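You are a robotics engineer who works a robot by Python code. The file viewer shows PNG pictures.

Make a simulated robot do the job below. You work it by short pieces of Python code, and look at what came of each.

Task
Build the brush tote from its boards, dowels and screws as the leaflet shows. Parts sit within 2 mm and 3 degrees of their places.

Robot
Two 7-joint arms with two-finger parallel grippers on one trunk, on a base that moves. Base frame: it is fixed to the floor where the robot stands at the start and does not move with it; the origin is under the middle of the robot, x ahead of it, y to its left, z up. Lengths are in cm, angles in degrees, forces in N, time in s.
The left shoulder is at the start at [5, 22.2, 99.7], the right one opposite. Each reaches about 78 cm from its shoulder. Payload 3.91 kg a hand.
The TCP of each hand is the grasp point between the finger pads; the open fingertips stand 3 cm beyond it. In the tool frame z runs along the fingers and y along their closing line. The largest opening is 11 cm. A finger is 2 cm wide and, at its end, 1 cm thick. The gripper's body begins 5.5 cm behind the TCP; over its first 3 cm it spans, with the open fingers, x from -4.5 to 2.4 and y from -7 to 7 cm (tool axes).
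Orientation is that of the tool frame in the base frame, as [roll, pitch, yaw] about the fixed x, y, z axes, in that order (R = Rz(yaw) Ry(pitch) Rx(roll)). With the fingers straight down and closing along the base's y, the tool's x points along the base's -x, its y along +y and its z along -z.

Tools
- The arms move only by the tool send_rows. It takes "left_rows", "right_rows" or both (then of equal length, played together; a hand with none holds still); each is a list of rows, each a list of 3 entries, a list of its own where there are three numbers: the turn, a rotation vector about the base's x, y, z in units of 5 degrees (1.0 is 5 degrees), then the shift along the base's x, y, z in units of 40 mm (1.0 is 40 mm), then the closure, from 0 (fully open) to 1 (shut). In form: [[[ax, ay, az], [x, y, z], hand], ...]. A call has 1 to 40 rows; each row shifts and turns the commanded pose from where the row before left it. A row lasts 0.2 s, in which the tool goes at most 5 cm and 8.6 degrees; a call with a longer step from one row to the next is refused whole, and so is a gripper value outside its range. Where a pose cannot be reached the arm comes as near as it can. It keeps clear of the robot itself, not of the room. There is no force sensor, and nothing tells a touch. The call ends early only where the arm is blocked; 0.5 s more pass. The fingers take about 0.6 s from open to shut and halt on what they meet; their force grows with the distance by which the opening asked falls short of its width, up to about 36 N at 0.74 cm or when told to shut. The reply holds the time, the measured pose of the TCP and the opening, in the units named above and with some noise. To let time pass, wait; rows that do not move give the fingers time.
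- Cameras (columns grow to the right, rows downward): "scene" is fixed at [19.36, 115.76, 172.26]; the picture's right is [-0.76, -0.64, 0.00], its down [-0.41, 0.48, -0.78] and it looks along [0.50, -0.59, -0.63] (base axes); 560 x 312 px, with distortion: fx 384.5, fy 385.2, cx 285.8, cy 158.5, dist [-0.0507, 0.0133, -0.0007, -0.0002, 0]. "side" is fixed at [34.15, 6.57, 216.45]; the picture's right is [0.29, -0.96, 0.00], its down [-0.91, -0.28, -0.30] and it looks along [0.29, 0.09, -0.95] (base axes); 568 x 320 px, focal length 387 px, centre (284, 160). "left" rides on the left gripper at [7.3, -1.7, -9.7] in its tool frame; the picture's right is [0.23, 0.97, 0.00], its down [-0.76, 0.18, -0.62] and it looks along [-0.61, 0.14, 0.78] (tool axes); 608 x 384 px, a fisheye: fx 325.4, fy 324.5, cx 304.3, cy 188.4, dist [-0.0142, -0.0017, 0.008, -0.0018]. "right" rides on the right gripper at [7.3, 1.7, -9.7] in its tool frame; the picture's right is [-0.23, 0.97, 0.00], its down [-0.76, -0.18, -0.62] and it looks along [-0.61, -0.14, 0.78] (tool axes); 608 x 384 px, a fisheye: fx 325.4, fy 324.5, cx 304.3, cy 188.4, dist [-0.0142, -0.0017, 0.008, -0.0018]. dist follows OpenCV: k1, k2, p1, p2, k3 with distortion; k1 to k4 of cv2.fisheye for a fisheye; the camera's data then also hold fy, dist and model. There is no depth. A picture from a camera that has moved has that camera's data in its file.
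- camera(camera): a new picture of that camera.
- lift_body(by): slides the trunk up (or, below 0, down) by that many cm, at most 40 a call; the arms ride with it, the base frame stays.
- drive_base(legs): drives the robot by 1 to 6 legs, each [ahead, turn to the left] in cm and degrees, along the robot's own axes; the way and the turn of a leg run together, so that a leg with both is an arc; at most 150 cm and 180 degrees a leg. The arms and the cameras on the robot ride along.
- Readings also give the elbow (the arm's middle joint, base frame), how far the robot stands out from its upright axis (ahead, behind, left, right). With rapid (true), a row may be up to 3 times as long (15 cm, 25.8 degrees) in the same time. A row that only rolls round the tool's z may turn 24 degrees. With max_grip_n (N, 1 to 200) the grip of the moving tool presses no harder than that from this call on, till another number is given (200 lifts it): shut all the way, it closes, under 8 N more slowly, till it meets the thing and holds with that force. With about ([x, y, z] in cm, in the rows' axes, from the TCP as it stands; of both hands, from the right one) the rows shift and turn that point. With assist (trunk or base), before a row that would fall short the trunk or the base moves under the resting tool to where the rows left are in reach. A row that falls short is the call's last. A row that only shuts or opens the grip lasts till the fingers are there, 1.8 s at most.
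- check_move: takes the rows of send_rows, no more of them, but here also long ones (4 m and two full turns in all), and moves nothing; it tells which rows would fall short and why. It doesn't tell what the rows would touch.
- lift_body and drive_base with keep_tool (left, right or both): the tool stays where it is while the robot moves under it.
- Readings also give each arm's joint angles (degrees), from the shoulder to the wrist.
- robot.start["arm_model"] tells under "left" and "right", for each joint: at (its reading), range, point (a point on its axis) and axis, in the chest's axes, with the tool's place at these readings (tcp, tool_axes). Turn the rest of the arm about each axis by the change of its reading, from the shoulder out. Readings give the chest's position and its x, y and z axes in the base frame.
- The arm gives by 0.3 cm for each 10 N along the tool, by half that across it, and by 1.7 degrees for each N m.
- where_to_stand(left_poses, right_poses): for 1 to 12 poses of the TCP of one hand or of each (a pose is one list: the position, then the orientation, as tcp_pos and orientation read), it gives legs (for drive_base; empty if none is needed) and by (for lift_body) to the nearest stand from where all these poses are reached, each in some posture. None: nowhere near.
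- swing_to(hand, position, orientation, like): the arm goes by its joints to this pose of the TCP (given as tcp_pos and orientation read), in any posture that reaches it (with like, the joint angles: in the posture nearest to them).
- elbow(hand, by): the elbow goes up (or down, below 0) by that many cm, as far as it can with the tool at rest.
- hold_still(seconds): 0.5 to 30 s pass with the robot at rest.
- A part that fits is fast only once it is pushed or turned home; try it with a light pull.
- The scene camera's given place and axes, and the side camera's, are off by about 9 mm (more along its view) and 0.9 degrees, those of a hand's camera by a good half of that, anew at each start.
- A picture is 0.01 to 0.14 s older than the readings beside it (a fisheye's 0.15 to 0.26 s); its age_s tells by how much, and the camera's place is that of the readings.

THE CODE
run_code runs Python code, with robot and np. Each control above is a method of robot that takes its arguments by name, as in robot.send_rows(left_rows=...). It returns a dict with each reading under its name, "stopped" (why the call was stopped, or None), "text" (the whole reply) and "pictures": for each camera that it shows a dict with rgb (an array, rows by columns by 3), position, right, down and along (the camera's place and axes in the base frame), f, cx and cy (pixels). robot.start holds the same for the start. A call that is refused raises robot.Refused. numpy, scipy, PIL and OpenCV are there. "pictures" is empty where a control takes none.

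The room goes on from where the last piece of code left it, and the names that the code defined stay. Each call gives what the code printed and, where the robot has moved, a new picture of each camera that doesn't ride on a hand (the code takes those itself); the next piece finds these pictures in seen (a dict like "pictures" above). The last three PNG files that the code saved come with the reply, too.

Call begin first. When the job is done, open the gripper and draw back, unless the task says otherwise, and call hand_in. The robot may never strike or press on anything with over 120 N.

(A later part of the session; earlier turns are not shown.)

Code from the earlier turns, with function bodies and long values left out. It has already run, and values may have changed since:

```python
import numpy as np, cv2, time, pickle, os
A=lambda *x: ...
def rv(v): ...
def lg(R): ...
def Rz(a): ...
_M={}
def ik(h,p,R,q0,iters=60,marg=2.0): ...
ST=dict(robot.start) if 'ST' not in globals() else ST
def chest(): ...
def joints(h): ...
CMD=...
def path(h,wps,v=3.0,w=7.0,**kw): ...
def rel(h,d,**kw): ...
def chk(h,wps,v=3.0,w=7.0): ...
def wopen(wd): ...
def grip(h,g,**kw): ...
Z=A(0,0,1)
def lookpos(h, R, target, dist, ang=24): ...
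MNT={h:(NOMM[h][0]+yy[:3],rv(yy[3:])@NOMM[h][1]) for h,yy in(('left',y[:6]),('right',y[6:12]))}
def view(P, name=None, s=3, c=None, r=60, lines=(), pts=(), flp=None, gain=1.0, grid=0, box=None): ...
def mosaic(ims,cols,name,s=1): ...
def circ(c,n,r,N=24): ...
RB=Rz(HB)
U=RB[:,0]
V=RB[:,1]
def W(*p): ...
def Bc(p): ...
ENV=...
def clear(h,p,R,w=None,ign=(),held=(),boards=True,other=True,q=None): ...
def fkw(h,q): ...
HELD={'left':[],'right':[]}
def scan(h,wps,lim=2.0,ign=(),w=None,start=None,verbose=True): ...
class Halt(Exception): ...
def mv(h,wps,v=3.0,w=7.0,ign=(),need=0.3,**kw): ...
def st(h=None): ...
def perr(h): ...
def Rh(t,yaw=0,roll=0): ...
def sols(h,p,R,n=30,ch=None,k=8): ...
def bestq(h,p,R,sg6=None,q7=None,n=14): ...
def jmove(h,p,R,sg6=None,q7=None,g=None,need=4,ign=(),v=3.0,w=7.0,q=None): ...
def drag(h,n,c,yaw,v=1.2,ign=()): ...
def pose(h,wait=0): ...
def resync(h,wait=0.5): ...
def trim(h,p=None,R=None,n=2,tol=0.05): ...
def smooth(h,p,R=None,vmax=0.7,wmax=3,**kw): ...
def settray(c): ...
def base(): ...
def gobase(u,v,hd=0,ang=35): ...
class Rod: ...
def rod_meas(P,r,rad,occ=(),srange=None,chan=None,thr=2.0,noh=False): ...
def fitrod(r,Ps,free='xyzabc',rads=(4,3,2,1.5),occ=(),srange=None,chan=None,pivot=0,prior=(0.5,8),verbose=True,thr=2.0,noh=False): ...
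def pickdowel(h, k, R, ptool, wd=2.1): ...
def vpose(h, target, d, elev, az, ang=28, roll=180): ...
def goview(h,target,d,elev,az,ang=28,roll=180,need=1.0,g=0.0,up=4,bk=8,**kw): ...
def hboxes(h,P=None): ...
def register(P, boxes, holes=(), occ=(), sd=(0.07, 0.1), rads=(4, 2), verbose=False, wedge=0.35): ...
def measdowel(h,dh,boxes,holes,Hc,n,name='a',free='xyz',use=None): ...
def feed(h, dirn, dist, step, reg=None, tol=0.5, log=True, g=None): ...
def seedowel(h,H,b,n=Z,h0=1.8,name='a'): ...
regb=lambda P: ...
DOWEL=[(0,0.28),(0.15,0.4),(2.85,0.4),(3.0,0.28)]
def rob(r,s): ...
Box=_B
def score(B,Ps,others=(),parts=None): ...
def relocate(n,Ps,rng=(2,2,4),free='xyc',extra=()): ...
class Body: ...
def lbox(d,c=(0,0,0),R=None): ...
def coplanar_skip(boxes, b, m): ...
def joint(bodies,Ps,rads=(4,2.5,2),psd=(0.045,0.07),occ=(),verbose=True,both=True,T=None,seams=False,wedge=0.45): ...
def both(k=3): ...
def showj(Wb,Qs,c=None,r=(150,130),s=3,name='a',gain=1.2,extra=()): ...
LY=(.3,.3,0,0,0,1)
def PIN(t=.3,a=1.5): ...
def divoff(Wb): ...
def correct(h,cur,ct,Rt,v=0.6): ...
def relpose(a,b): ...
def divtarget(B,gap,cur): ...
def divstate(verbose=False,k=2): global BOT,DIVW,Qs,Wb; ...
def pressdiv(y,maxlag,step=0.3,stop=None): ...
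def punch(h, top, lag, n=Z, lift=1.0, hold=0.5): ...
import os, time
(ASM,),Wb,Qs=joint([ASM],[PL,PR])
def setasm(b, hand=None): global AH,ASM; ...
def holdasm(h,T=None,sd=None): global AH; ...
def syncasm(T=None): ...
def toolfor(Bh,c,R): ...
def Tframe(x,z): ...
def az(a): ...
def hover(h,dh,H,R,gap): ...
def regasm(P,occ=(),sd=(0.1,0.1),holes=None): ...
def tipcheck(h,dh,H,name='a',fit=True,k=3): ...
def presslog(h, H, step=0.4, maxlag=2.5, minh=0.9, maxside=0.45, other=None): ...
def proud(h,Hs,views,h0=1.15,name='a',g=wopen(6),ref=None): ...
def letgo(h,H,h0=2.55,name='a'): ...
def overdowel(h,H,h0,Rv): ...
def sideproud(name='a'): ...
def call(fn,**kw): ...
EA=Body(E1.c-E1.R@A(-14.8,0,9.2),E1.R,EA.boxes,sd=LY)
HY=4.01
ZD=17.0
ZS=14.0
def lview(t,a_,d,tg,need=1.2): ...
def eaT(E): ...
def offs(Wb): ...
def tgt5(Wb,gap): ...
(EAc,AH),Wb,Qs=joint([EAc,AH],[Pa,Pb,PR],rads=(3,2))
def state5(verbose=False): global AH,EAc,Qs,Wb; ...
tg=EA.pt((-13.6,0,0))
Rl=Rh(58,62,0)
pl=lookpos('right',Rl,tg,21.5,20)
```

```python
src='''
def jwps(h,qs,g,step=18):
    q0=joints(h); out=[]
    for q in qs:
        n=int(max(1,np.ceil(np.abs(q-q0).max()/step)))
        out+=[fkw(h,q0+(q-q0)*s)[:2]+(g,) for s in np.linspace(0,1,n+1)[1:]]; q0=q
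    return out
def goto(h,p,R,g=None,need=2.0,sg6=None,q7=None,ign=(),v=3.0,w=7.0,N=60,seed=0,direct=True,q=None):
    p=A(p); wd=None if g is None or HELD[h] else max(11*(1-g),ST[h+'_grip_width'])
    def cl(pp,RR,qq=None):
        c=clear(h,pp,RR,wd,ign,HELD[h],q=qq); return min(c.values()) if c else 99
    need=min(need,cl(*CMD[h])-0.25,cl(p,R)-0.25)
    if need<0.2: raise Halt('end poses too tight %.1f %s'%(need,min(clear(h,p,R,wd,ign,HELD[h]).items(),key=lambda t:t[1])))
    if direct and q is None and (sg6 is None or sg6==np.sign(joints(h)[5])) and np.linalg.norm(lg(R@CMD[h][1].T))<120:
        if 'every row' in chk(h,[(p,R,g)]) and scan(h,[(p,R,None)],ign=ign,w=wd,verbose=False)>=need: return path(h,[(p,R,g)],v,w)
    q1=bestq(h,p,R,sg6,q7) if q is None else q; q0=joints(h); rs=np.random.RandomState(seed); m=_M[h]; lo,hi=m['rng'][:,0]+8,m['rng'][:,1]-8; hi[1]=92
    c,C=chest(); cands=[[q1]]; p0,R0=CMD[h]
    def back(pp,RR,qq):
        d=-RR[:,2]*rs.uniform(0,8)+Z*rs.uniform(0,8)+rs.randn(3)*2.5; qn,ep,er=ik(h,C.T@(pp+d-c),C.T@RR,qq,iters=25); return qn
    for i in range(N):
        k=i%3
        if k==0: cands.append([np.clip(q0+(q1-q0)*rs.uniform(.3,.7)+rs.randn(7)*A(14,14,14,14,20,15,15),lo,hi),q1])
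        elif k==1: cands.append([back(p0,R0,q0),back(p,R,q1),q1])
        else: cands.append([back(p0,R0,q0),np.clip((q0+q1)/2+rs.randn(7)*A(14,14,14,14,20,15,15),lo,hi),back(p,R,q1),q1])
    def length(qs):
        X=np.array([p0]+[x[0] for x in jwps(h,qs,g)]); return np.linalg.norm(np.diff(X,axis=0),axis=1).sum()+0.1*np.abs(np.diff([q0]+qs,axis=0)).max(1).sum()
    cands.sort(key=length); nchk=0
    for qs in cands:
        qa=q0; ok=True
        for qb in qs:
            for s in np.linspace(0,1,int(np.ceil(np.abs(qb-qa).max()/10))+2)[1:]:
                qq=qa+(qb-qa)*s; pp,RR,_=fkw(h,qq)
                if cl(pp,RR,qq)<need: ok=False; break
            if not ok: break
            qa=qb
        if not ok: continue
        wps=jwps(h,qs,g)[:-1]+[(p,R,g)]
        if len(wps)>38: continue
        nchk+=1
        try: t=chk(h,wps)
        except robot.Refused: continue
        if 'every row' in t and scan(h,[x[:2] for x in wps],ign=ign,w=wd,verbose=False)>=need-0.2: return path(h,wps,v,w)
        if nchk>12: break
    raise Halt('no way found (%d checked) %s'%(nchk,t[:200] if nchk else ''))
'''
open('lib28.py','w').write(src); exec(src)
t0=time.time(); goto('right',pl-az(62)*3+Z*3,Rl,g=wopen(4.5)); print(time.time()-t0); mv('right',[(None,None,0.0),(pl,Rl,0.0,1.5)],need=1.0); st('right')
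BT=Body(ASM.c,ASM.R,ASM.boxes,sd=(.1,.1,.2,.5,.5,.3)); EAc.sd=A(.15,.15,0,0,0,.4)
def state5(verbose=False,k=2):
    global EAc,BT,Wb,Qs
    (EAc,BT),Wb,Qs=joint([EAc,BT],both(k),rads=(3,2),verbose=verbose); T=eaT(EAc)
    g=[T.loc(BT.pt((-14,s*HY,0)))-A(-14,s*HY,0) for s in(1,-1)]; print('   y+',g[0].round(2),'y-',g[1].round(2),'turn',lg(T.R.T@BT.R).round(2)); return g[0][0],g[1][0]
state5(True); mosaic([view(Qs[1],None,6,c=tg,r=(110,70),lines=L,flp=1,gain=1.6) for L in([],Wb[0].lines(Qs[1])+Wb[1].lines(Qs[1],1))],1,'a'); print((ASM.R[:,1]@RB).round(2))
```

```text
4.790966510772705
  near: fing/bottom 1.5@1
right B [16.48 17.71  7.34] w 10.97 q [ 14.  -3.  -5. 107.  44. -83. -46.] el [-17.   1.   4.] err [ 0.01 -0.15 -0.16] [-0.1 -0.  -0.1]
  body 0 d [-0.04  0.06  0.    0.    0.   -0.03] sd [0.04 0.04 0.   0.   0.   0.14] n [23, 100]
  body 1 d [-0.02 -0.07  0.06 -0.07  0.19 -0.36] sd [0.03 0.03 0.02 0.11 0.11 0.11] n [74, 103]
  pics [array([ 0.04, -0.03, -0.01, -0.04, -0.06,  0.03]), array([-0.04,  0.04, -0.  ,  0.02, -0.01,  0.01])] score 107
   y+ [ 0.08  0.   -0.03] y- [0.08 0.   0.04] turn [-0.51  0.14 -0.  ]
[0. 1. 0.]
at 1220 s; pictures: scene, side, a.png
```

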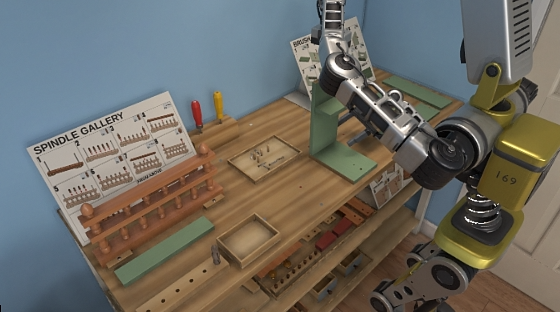

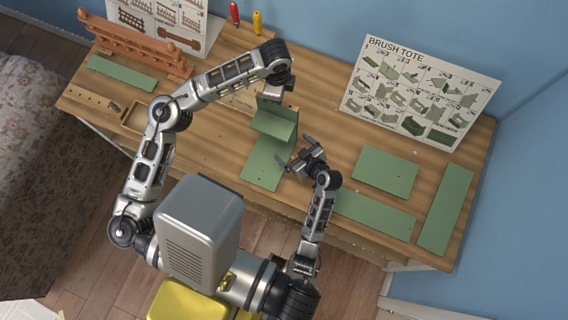

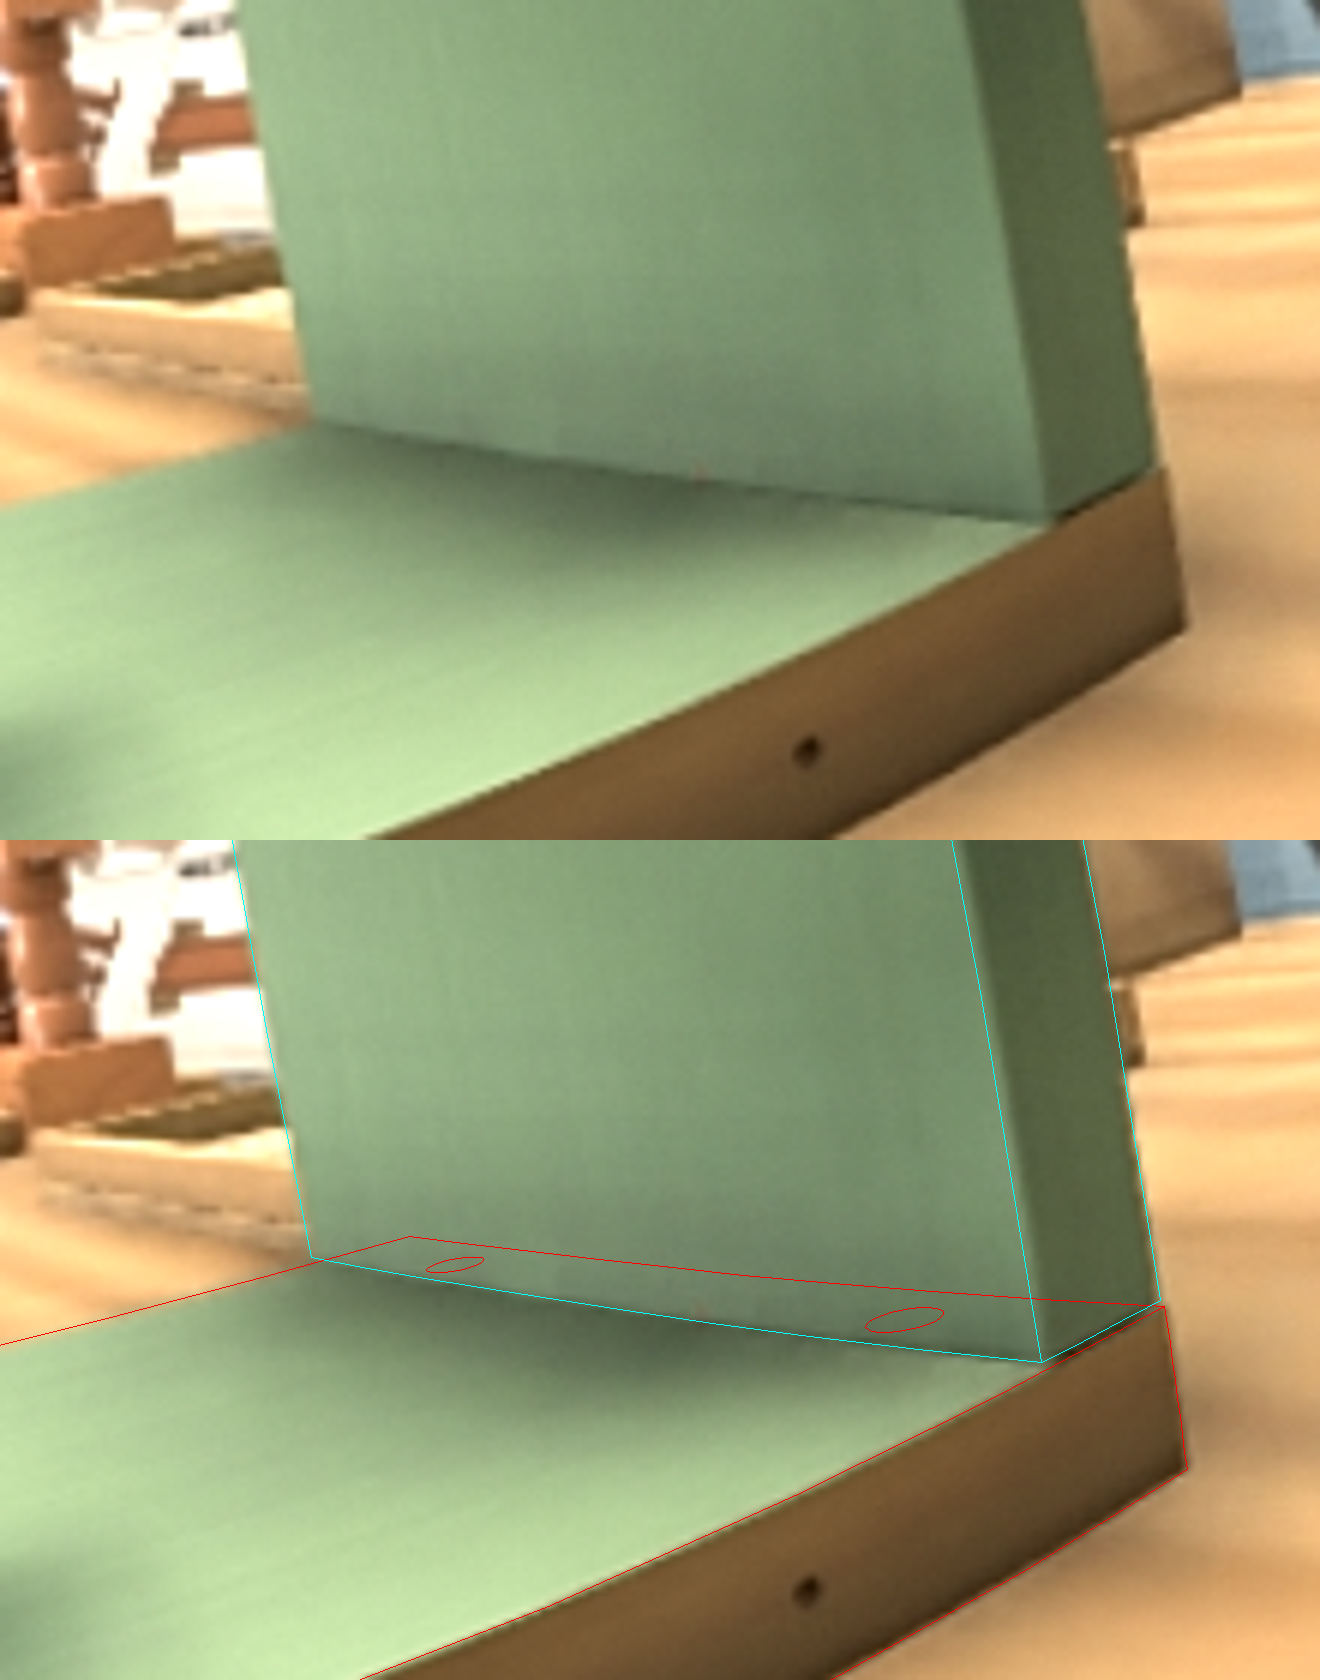

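```python
setasm(Body(BT.c,BT.R,ASM.boxes,sd=LY))
def punch(h,top,lag,n=Z,lift=1.2,hold=0.5):
    tip=CMD[h][1]@A(0,0,2.92); p=A(top)-tip
    t=chk(h,[(p+n*lift,None,None),(p-n*lag,None,None)])
    if 'every row' not in t: raise Halt(t)
    path(h,[(p+n*lift,None,None,2.5),(p+n*0.1,None,None,0.8),(p-n*lag,None,None,0.45)]); call('hold_still',seconds=hold)
    q=pose(h)[0]; d=(p-q)@n; punch.side=((q-p)@RB)[:2]; path(h,[(p+n*lift,None,None,1.0)]); return d
resync('left')
for i in range(2):
    for s in(-1,1):
        d=punch('left',BT.pt((14,s*3.6,0)),2.55); print('press',s,round(d,2),punch.side.round(2)); state5()
view(Qs[1],'a',7,c=tg,r=(110,70),flp=1,gain=1.3);
```

```text
press -1 0.03 [-0.2  -0.01]
   y+ [ 0.08  0.03 -0.1 ] y- [ 0.1   0.03 -0.08] turn [-0.15  0.26  0.15]
press 1 0.02 [-0.32  0.07]
   y+ [ 0.06  0.   -0.01] y- [0.03 0.   0.05] turn [-0.43  0.06 -0.17]
press -1 -0.02 [-0.24 -0.02]
   y+ [ 0.07  0.02 -0.08] y- [ 0.08  0.02 -0.05] turn [-0.24  0.21  0.04]
press 1 0.05 [-0.27  0.03]
   y+ [ 0.06  0.   -0.01] y- [0.03 0.   0.05] turn [-0.43  0.12 -0.17]
at 1238 s; pictures: scene, side, a.png
```

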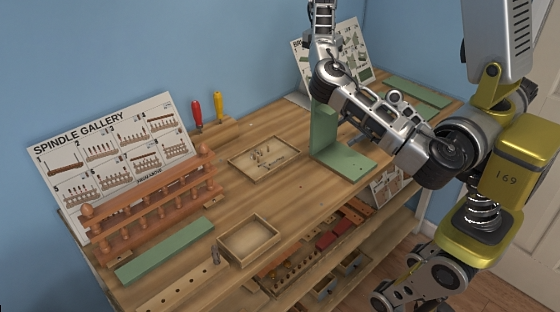

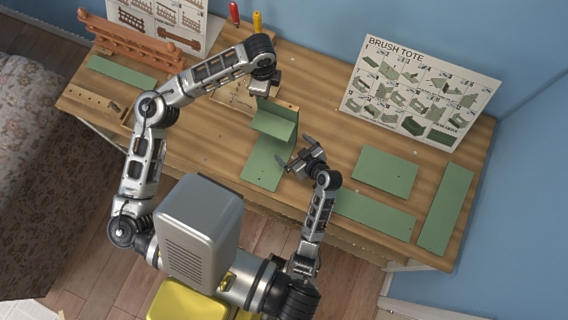

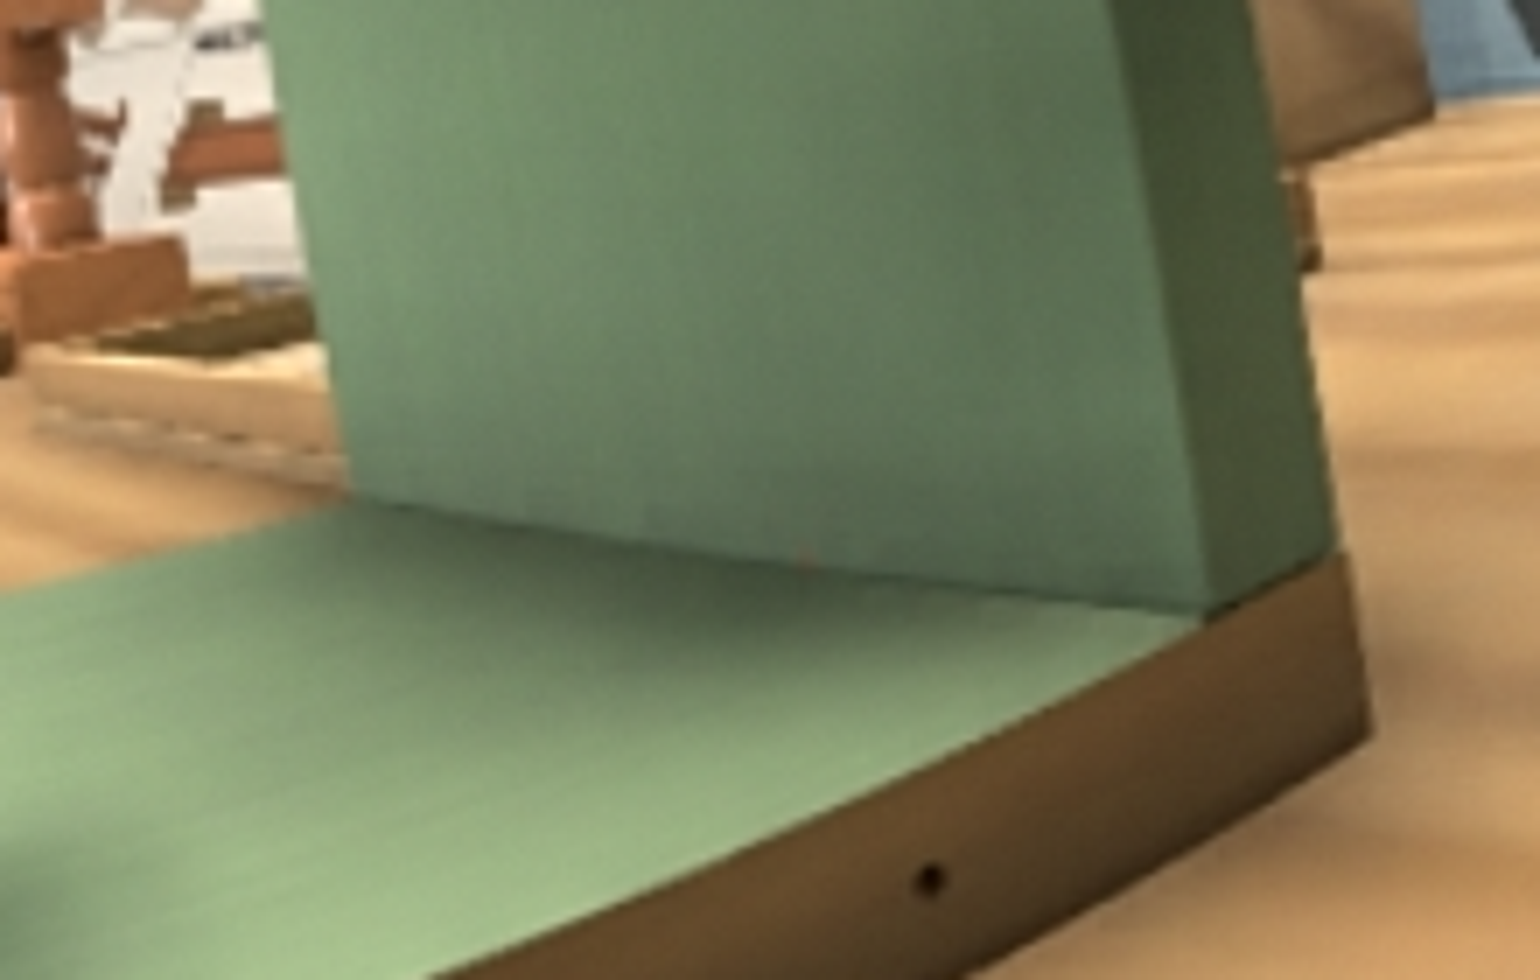

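```python
def wiggle(h,top,lag,dirs,amp,n=3,lift=1.2,ret=True):
    tip=CMD[h][1]@A(0,0,2.92); p=A(top)-tip; q=p-Z*lag
    path(h,[(p+Z*lift,None,None,2.5),(p+Z*0.1,None,None,0.8),(q,None,None,0.45)]); d0=(p-pose(h,0.5)[0])[2]; wps=[]
    for i in range(n):
        for d in dirs: wps+=[(q+d*amp,None,None,amp/2),(q+d*amp,None,None),(q,None,None,amp/2)]
    path(h,wps); d1=(p-pose(h,0.5)[0])[2]; path(h,[(p+Z*lift,None,None,1.0)]); return round(d0,2),round(d1,2)
im0=view(Qs[1],None,10,c=BT.pt((-14,-6.5,0)),r=(40,30),flp=1,gain=1.3)
yv=BT.R[:,1]
print(wiggle('left',BT.pt((14,0,0))+U*0.12,2.6,[yv,-yv],0.36,n=3)); state5()
im1=view(Qs[1],None,10,c=BT.pt((-14,-6.5,0)),r=(40,30),flp=1,gain=1.3); mosaic([im0,im1],2,'a')
```

```text
(np.float64(-0.0), np.float64(-0.01))
   y+ [ 0.07  0.02 -0.05] y- [0.04 0.02 0.03] turn [-0.57  0.12 -0.23]
at 1249 s; pictures: scene, side, a.png
```

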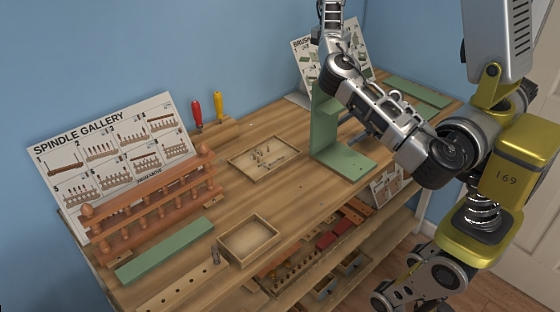

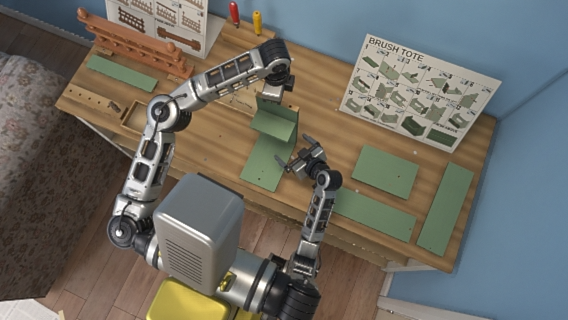

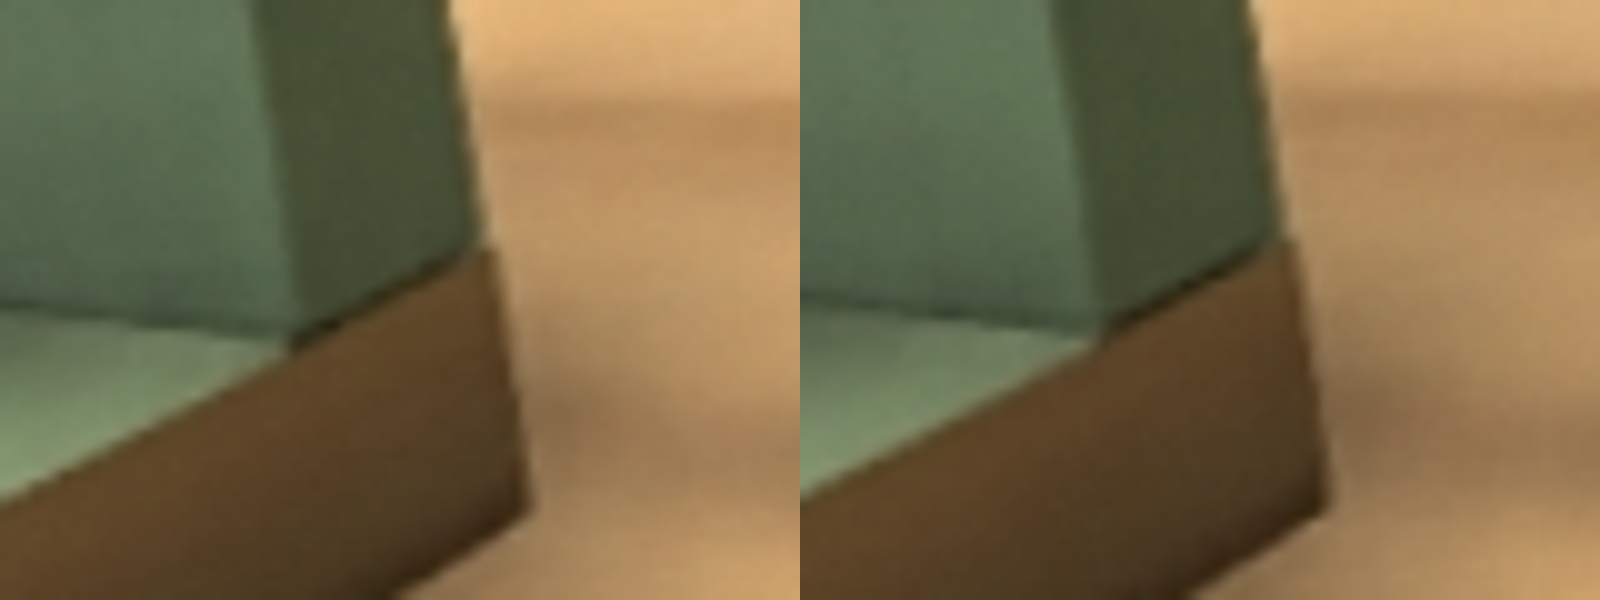

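```python
rel('left',Z*3)
for a_,t in[(25,62),(35,62),(15,60)]:
    Rl=Rh(t,a_,0); cpos=BT.pt((-14,0,0))-az(a_)*(26.0/np.cos(np.radians(a_)))+Z*0.55; pl=cpos-Rl@MNT['right'][0]
    c=clear('right',pl,Rl,11); k=min(c,key=c.get); print(a_,t,k,round(c[k],1),Bc(pl).round(1),Bc(cpos).round(1)); sols('right',pl,Rl,12,k=2)
```

```text
25 62 ('fing', 'endA') -0.1 [ 6.7 16.4  3.8] [-5.  13.4  2.2]
   13 [-24.  -9. -18. 130.   4. -50. -22.] [-36.   5.   5.]
   13 [-16.  10. -28. 130.  -5. -50.   6.] [-32.  -4.   4.]
35 62 ('fing', 'endA') 0.2 [ 6.  12.4  3.8] [-5.   7.4  2.2]
   11 [-18.  19. -17. 132.  23. -47. -11.] [-33.  -9.   5.]
   11 [-23.  -8.  -3. 132.  30. -60. -42.] [-36.   4.   5.]
15 60 ('fing', 'endA') -0.6 [ 7.1 19.5  3.3] [-5.  18.6  2.2]
   18 [-14.   2. -37. 125. -26. -55.  20.] [-32.   0.   4.]
   18 [  72.   23. -121.  125.   -6.  -88.  110.] [  0. -10.  23.]
at 1250 s; pictures: scene, side
```

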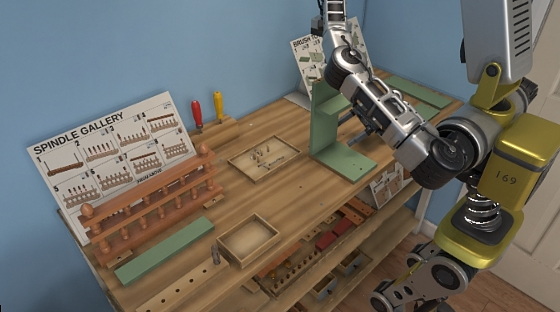

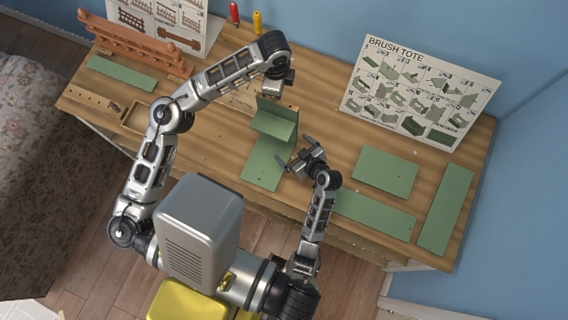

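```python
T=eaT(EAc); ANAMES=['bottom','div','endA']
setasm(Body(T.c,T.R,[lbox((28,13,1.6)),lbox((1.6,12.6,6.35),(4.8,0,3.975)),lbox((1.6,13,20),(-14.8,0,9.2))],[],[(A(-14,0,ZD),A(1,0,0),0.38),(A(-14,0,ZS),A(1,0,0),0.19)],sd=LY))
H=ASM.pt((-14,0,ZD)); print(Bc(H))
goto('left',W(24,52,22),Rh(10,0,0),g=wopen(2.1),need=2.5)
Rl=Rh(45,70,0); pl=lookpos('right',Rl,H+Z*0.5,22.5,20); goto('right',pl,Rl,g=0.0,need=1.0); st('right')
dh=pickdowel('left','L1',Rh(10,0,0),(-0.13,0,1.6)); print(dh); dh.c[1]=0.03; dh.c[2]=0.5*(dh.c[2]+1.6)
R=Rh(10,-60,0)
mv('left',[(W(26,50,14),None)]); goto('left',hover('left',dh,H,R,5),R,need=2); mv('left',[(hover('left',dh,H,R,1.0),R,None,1.0)]); st('left')
dh,d2=measdowel('left',dh,ASM.wb(),[(H,Z,0.38),(ASM.pt((-14,0,ZS)),Z,0.19)],H,Z,name='b')
```

```text
[ 3.96 25.55  1.6 ]
right B [ 0.19 18.01  9.78] w 10.97 q [  7.  19. -24. 139.  46. -92. -18.] el [-21.  -9.   5.] err [-0.31 -0.01 -0.08] [-0.2  0.1 -0.2]
seen off [ 0.07 -0.07  0.  ]
w 0.69
Rod(c=[-0.16  0.    1.61], a=[0.17 0.   0.98])
left B [ 3.61 25.92  7.23] w 0.68 q [  89.   30. -103.  121.   77.  -70.   34.] el [ 1. 57. 32.] err [-0.1   0.01  0.08] [-0.2  0.2 -0.1]
  reg left [-0.03  0.02 -0.06] [-0.03  0.01  0.1 ] [31, 0, 62] [23, 19] 0.05
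  reg right [ 0.11  0.03 -0.04] [-0.03 -0.03  0.12] [86, 0, 193] [28, 28] 0.05
Rod(c=[61.77 25.05 91.78], a=[-0.   -0.01 -1.  ]) n [16, 18] med 0.15 
in hand Rod(c=[-0.15 -0.    1.41], a=[0.17 0.   0.98]) tip-hole [-0.23  0.    1.18] tilt [ 0.3 -0.2  0. ]
at 1275 s; pictures: scene, side, a.png, b.png
```

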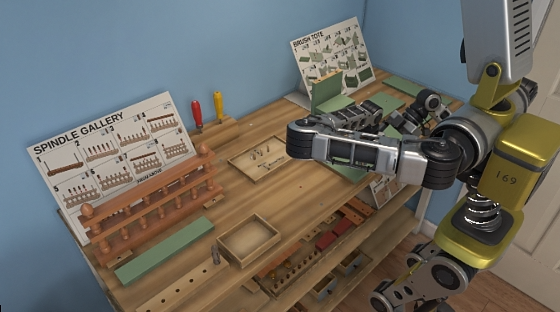

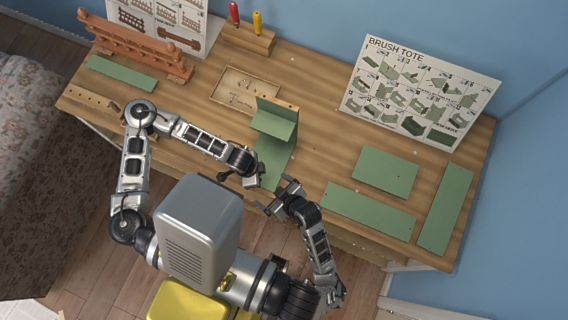

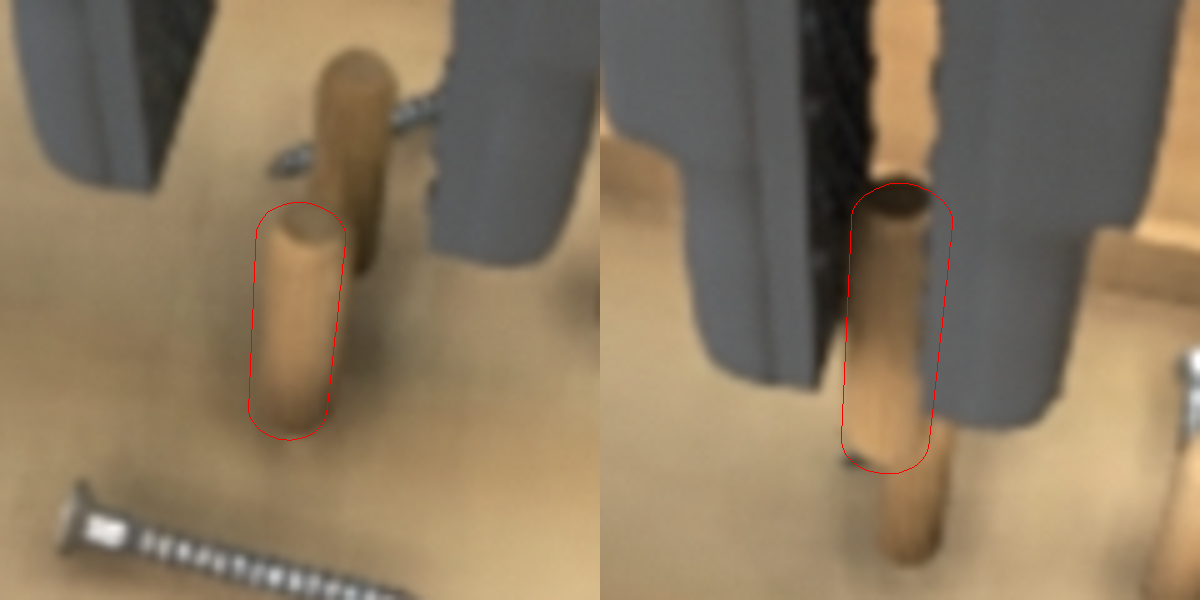

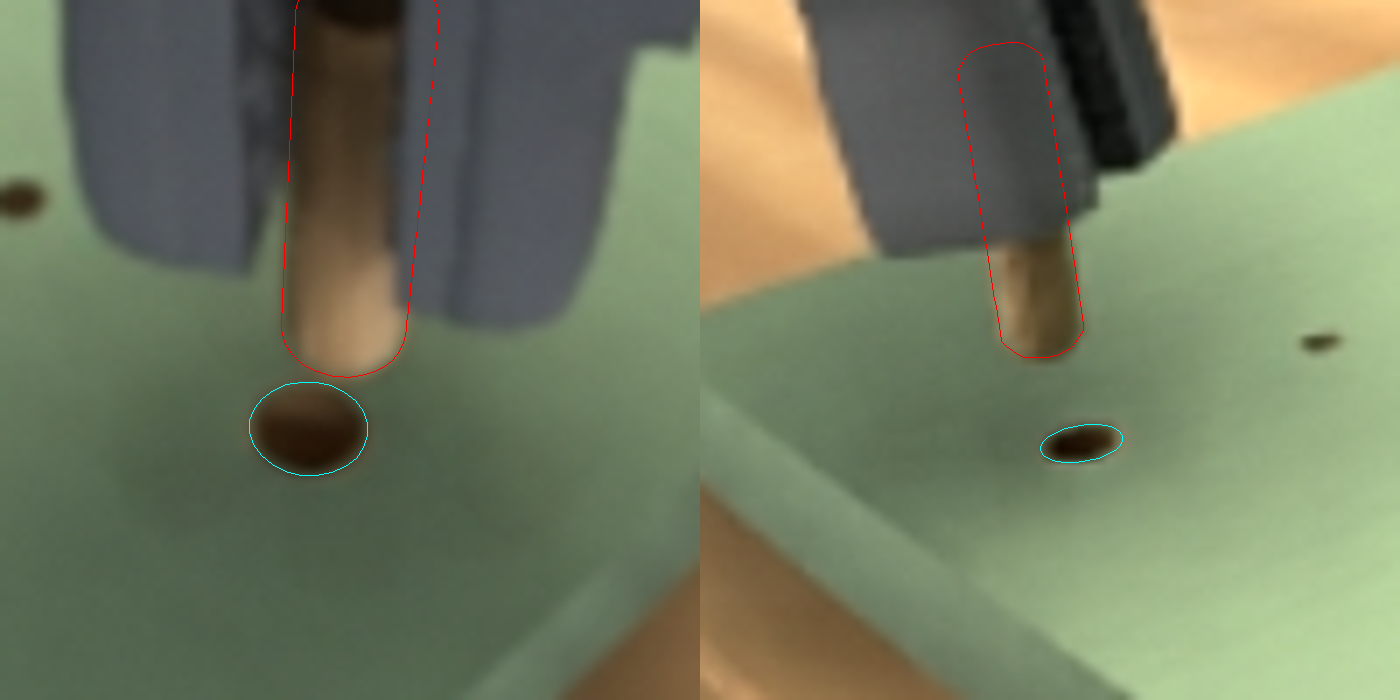

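```python
hs=[(H,Z,0.38),(ASM.pt((-14,0,ZS)),Z,0.19)]
for i in range(3):
    e=d2.at(3)-H
    if i and np.linalg.norm(e[:2])<0.05: break
    rel('left',-e+Z*0.3,v=0.5); dh,d2=measdowel('left',dh,ASM.wb(),hs,H,Z,name='b')
e=d2.at(3)-H; rel('left',np.r_[-e[:2]*0.5,0],v=0.5)
out=feed('left',-Z,0.9,0.15,tol=0.17)
dh,d2=measdowel('left',dh,ASM.wb(),hs,H,Z,name='a',free='xy')
```

```text
reg left [-0.01  0.04 -0.06] [-0.01  0.03  0.1 ] [31, 0, 61] [11, 5] 0.05
  reg right [ 0.11  0.05 -0.04] [-0.02 -0.04  0.12] [87, 0, 193] [22, 28] 0.06
Rod(c=[61.99 25.04 90.87], a=[-0.   -0.01 -1.  ]) n [19, 18] med 0.21 
in hand Rod(c=[-0.18 -0.06  1.43], a=[0.17 0.   0.98]) tip-hole [-0.01  0.02  0.27] tilt [ 0.3 -0.2  0. ]
   cmd 0.15 true 0.12 lag 0.03 side [ 0.12 -0.05  0.  ] turn [-0.  0. -0.]
   cmd 0.30 true 0.30 lag 0.00 side [ 0.13 -0.05  0.  ] turn [-0.  0.  0.]
   cmd 0.45 true 0.55 lag -0.10 side [ 0.14 -0.05  0.  ] turn [-0.1  0.   0.1]
   cmd 0.60 true 0.62 lag -0.02 side [ 0.02 -0.02  0.  ] turn [ 0.1 -0.   0. ]
   cmd 0.75 true 0.60 lag 0.15 side [ 0.08 -0.06  0.  ] turn [ 0.1 -0.1  0. ]
   cmd 0.90 true 0.70 lag 0.20 side [0.05 0.02 0.  ] turn [ 0. -0.  0.]
  reg left [-0.08 -0.05 -0.02] [-0.06  0.04  0.17] [24, 0, 62] [0, 5] 0.09
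  reg right [ 0.2   0.06 -0.19] [-0.2  -0.26  0.31] [86, 0, 194] [3, 27] 0.09
Rod(c=[61.92 24.94 90.23], a=[-0. -0. -1.]) n [10, 6] med 0.12 
in hand Rod(c=[-0.19 -0.13  1.44], a=[0.17 0.   0.98]) tip-hole [-0.06 -0.09 -0.37] tilt [ 0.3 -0.1  0. ]
at 1283 s; pictures: scene, side, b.png, a.png
```

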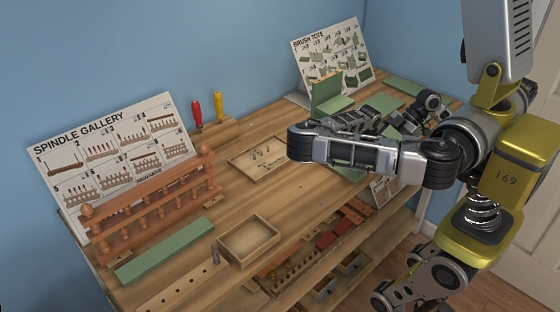

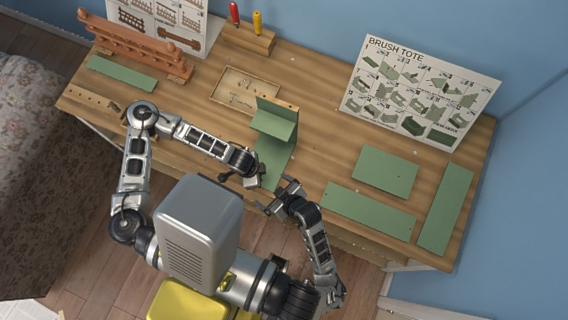

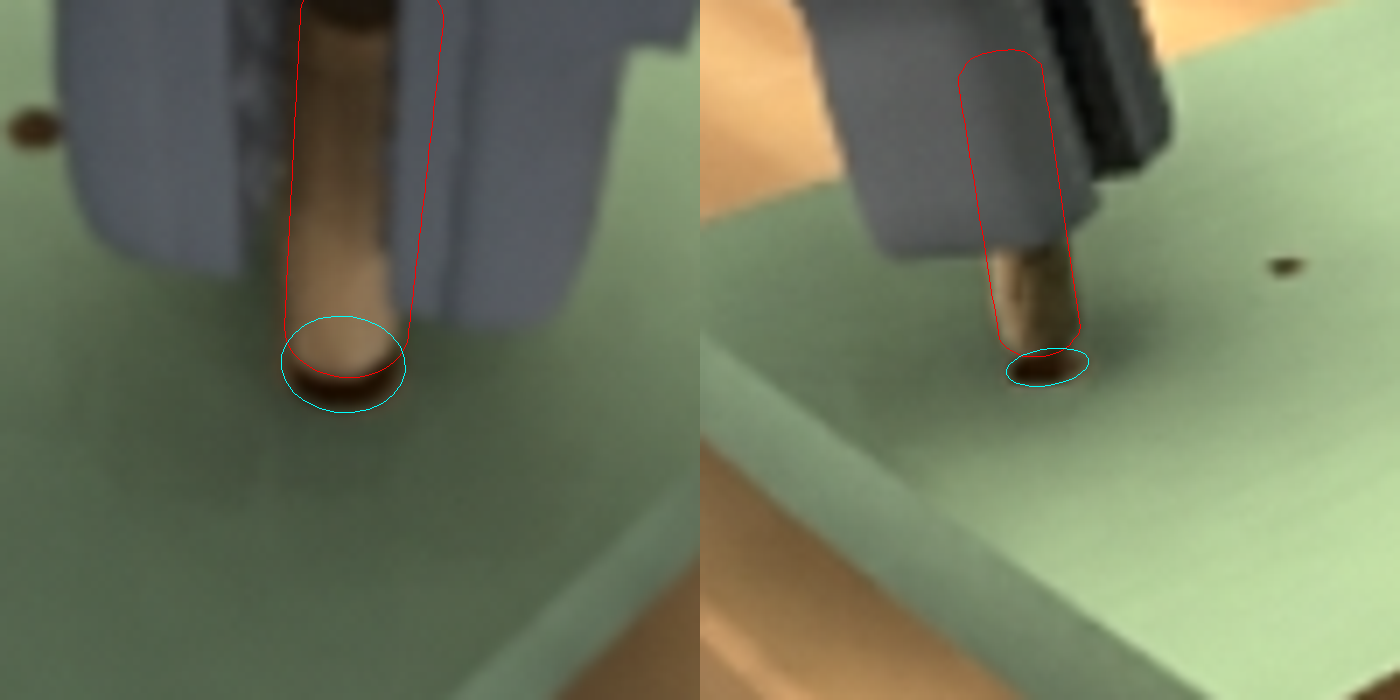

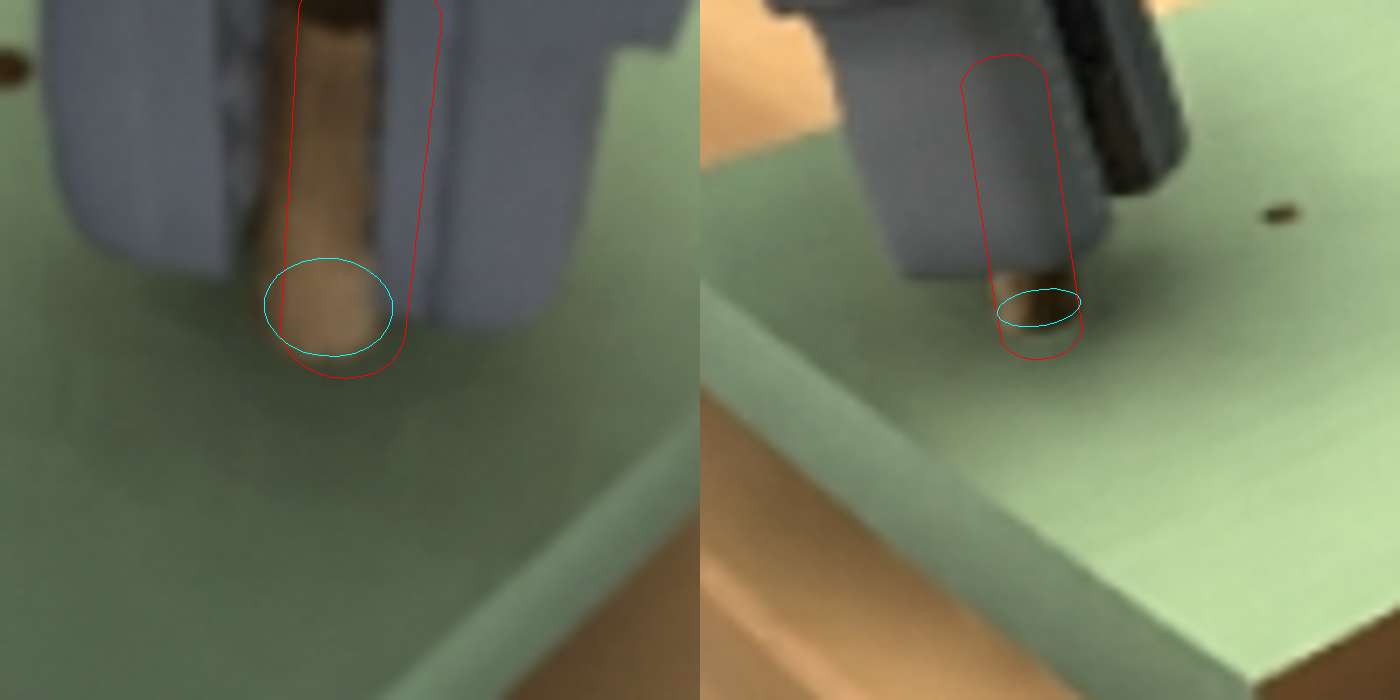

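```python
h0=letgo('left',H,h0=2.65,name='b'); overdowel('left',H,h0,Rh(0,-60,0))
log=presslog('left',H,step=0.4,maxlag=2.4,minh=1.5)
mv('left',[(CMD['left'][0]+Z*3,None,wopen(5))])
ASM.holes=ASM.holes[1:]; ASM.rods=[(Rod((-14+1.9,0,ZD),(-1,0,0),DOWEL),(0,1.8))]
B0=Body(ASM.c,ASM.R,ASM.boxes,[],ASM.holes,sd=(.2,.2,0,0,0,.5)); (B,),Wb,Qs=joint([B0],both(),occ=[Box(H+Z,np.eye(3),(1,1,2.2))]); Hn=B.pt((-14,0,ZD))
d=fitrod(Rod(Hn+Z*1.9,-Z,DOWEL),Qs,'xyz',rads=(3,2,1.5),occ=B.wb(),prior=(0.3,3),thr=1.5,srange=(0,1.6)); print(((d.c-Hn)@RB).round(2))
mosaic([view(Q,None,7,c=Hn+Z*0.8,r=45,lines=[d.line(Q),(circ(Hn,Z,.405),1)],flp=1,gain=1.3) for Q in Qs],2,'a'); setasm(Body(B.c,B.R,ASM.boxes,ASM.rods,ASM.holes,LY))
```

```text
reg left [-0.06 -0.15 -0.09] [-0.02  0.07  0.18] [26, 0, 58] [0, 28] 0.08
Rod(c=[62.12 24.92 90.06], a=[-0.05  0.04 -1.  ]) n [31] med 0.20 
top [ 0.14 -0.08  2.46]
  near: body/other4 1.4@0
left B [ 4.   25.62  7.41] w 0.02 q [  90.   23. -102.  113.   85.  -78.   31.] el [ 3. 54. 32.] err [0.04 0.07 0.  ] [-0.3 -0.2  0. ]
  reg left [-0.1  -0.14 -0.08] [-0.14  0.05  0.46] [64, 0, 103] [0, 28] 0.05
[-0.05 -0.11  5.74]
   tip 2.59 lag 0.18 side [-0.01 -0.02] turn [ 0.1  0.  -0. ]
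   tip 2.47 lag 0.46 side [-0.09  0.02] turn [-0.1 -0.2 -0.1]
   tip 2.29 lag 0.68 side [-0.14  0.03] turn [ 0.1 -0.1 -0.1]
   tip 2.06 lag 0.85 side [-0.07  0.03] turn [ 0.1 -0.2 -0.1]
   tip 1.87 lag 1.06 side [-0.1  -0.03] turn [ 0.1 -0.3 -0.1]
   tip 1.86 lag 1.45 side [-0.11 -0.03] turn [ 0.2 -0.4 -0.1]
   tip 1.85 lag 1.84 side [-0.06 -0.02] turn [ 0.1 -0.6 -0.1]
  near: body/other4 1.6@0
  body 0 d [ 0.03 -0.03  0.    0.    0.   -0.6 ] sd [0.03 0.04 0.   0.   0.   0.06] n [166, 287]
  pics [array([ 0.01,  0.01, -0.05, -0.06,  0.01, -0.  ]), array([-0.01, -0.01, -0.04, -0.02, -0.04,  0.02])] score 193
Rod(c=[62.04 25.18 89.41], a=[ 0.  0. -1.]) n [18, 25] med 0.16 
[-0.    0.03  1.81]
at 1301 s; pictures: scene, side, b.png, a.png
```

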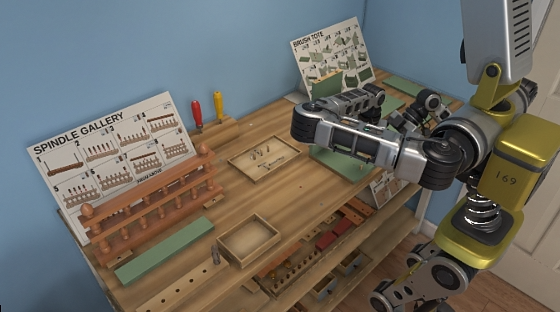

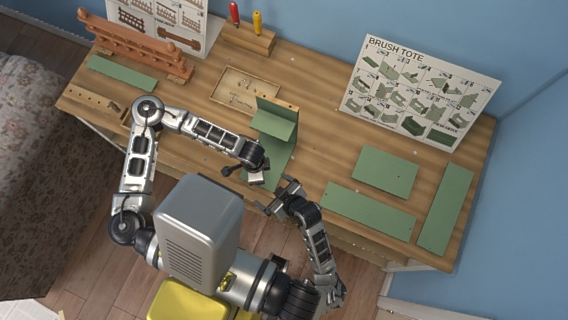

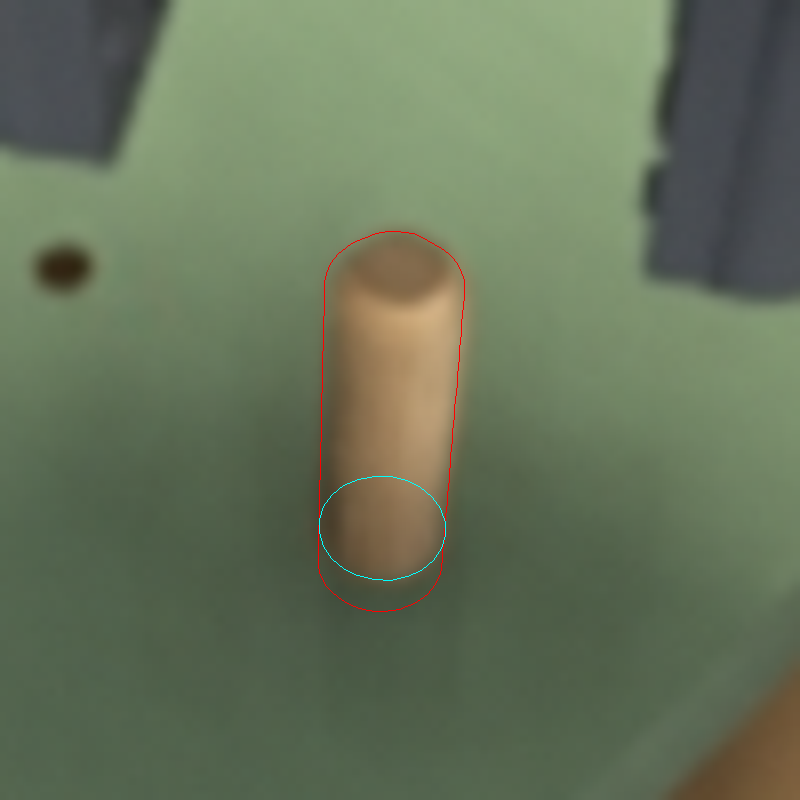

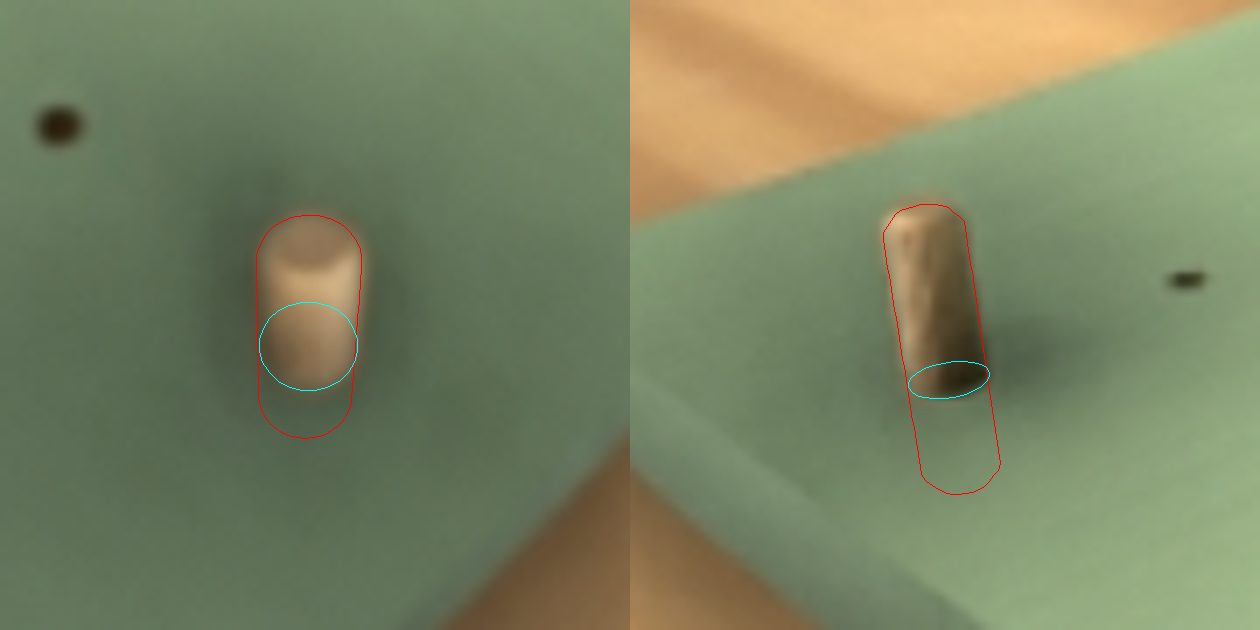

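```python
src='''
def legs_for(u,v,hd=0,ang=35):
    (u0,v0),h0=base(); dv=v-v0; a=ang*np.sign(dv); run=abs(dv)/np.tan(np.radians(ang)); um=min(u,-33)-run
    return [(u0,v0,h0),(min(um,u0),v0,h0),(min(um,u0),v0,a),(min(um,u0)+run,v,a),(min(um,u0)+run,v,hd),(u,v,hd)]
def sweep(poses):
    c,C=chest(); (u0,v0),h0=base(); best=(99,); keep=ST['chest position'],ST['chest axes']; T0={h:CMD[h] for h in CMD}
    try:
        for a,b in zip(poses[:-1],poses[1:]):
            for s in np.linspace(0,1,7)[1:]:
                u,v,hd=A(a)+(A(b)-A(a))*s; Rr=Rz(hd-h0); cn=W(u,v,0); cn[2]=c[2]
                ST['chest position']=cn; ST['chest axes']=(Rr@C).T
                for h in T0:
                    cl=clear(h,cn+Rr@(T0[h][0]-c),Rr@T0[h][1],None,[n for hh in HELD for n,_ in HELD[hh]],HELD[h],other=False,q=joints(h))
                    if cl:
                        k=min(cl,key=cl.get)
                        if cl[k]<best[0]: best=(round(cl[k],1),h,k,(round(u),round(v),round(hd)))
    finally: ST['chest position'],ST['chest axes']=keep
    return best
def tuck(hs=('left','right'),w=24,fw=27):
    (u0,v0),h0=base()
    for h in hs:
        s=1 if h=='left' else -1; goto(h,W(u0+fw,v0+s*20,w),Rh(25,-s*35,0),need=2.5)
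def travel(u,v,hd=0,ang=35,need=3):
    b=sweep(legs_for(u,v,hd,ang)); print('sweep',b)
    if b[0]<need: raise Halt('sweep')
    gobase(u,v,hd,ang)
'''
open('lib29.py','w').write(src); exec(src)
ENV['dw6']=Box(ASM.pt((-13,0,ZD)),ASM.R,(2,1,1))
tuck(); st(); print(ST['stands out'])
travel(-30.7,38)
```

```text
Traceback (most recent call last):
  File "code164", line 31, in <module>
    tuck(); st(); print(ST['stands out'])
    ~~~~^^
Halt: no ik
at 1301 s; pictures: scene, side
```

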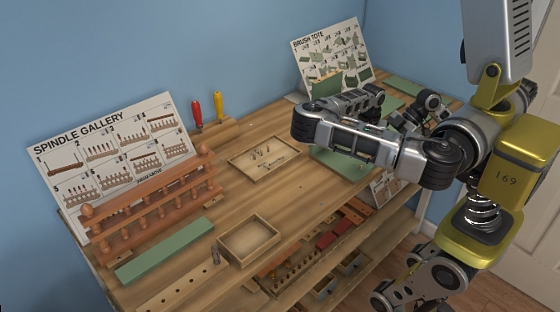

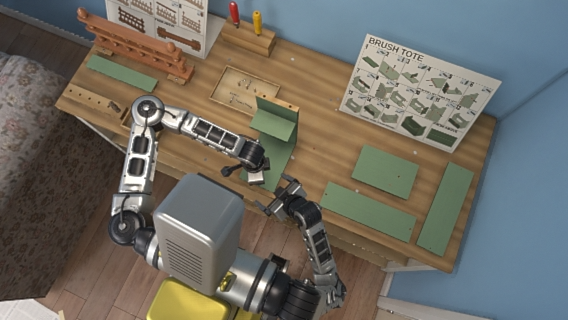

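```python
def tuck(hs=('left','right'),w=17,fw=31):
    (u0,v0),h0=base()
    for h in hs:
        s=1 if h=='left' else -1; goto(h,W(u0+fw,v0+s*15,w),Rh(12,-s*45,0),need=2.5)
rel('left',Z*4); tuck(('left','right')); st(); print(ST['stands out'])
travel(-30.7,38)
```

```text
left B [ 0.17 37.07 17.  ] w 5.05 q [100.  57. -94. 140.  90. -79.  39.] el [-8. 68. 36.] err [-0.05 -0.02  0.  ] [-0.4 -0.2  0. ]
right B [ 0.03  6.94 16.97] w 10.97 q [  50.   42.  -39.  140.   77. -116.   35.] el [ -8. -19.  19.] err [-0.19 -0.15 -0.03] [-0.1 -0.2 -0.3]
[36.7, 29.3, 52.2, 48.2]
sweep (np.float64(-1.4), 'right', ('upper', 'div'), (-33, 38, 35))
Traceback (most recent call last):
  File "code165", line 7, in <module>
    travel(-30.7,38)
    ~~~~~~^^^^^^^^^^
Halt: sweep
at 1305 s; pictures: scene, side
```

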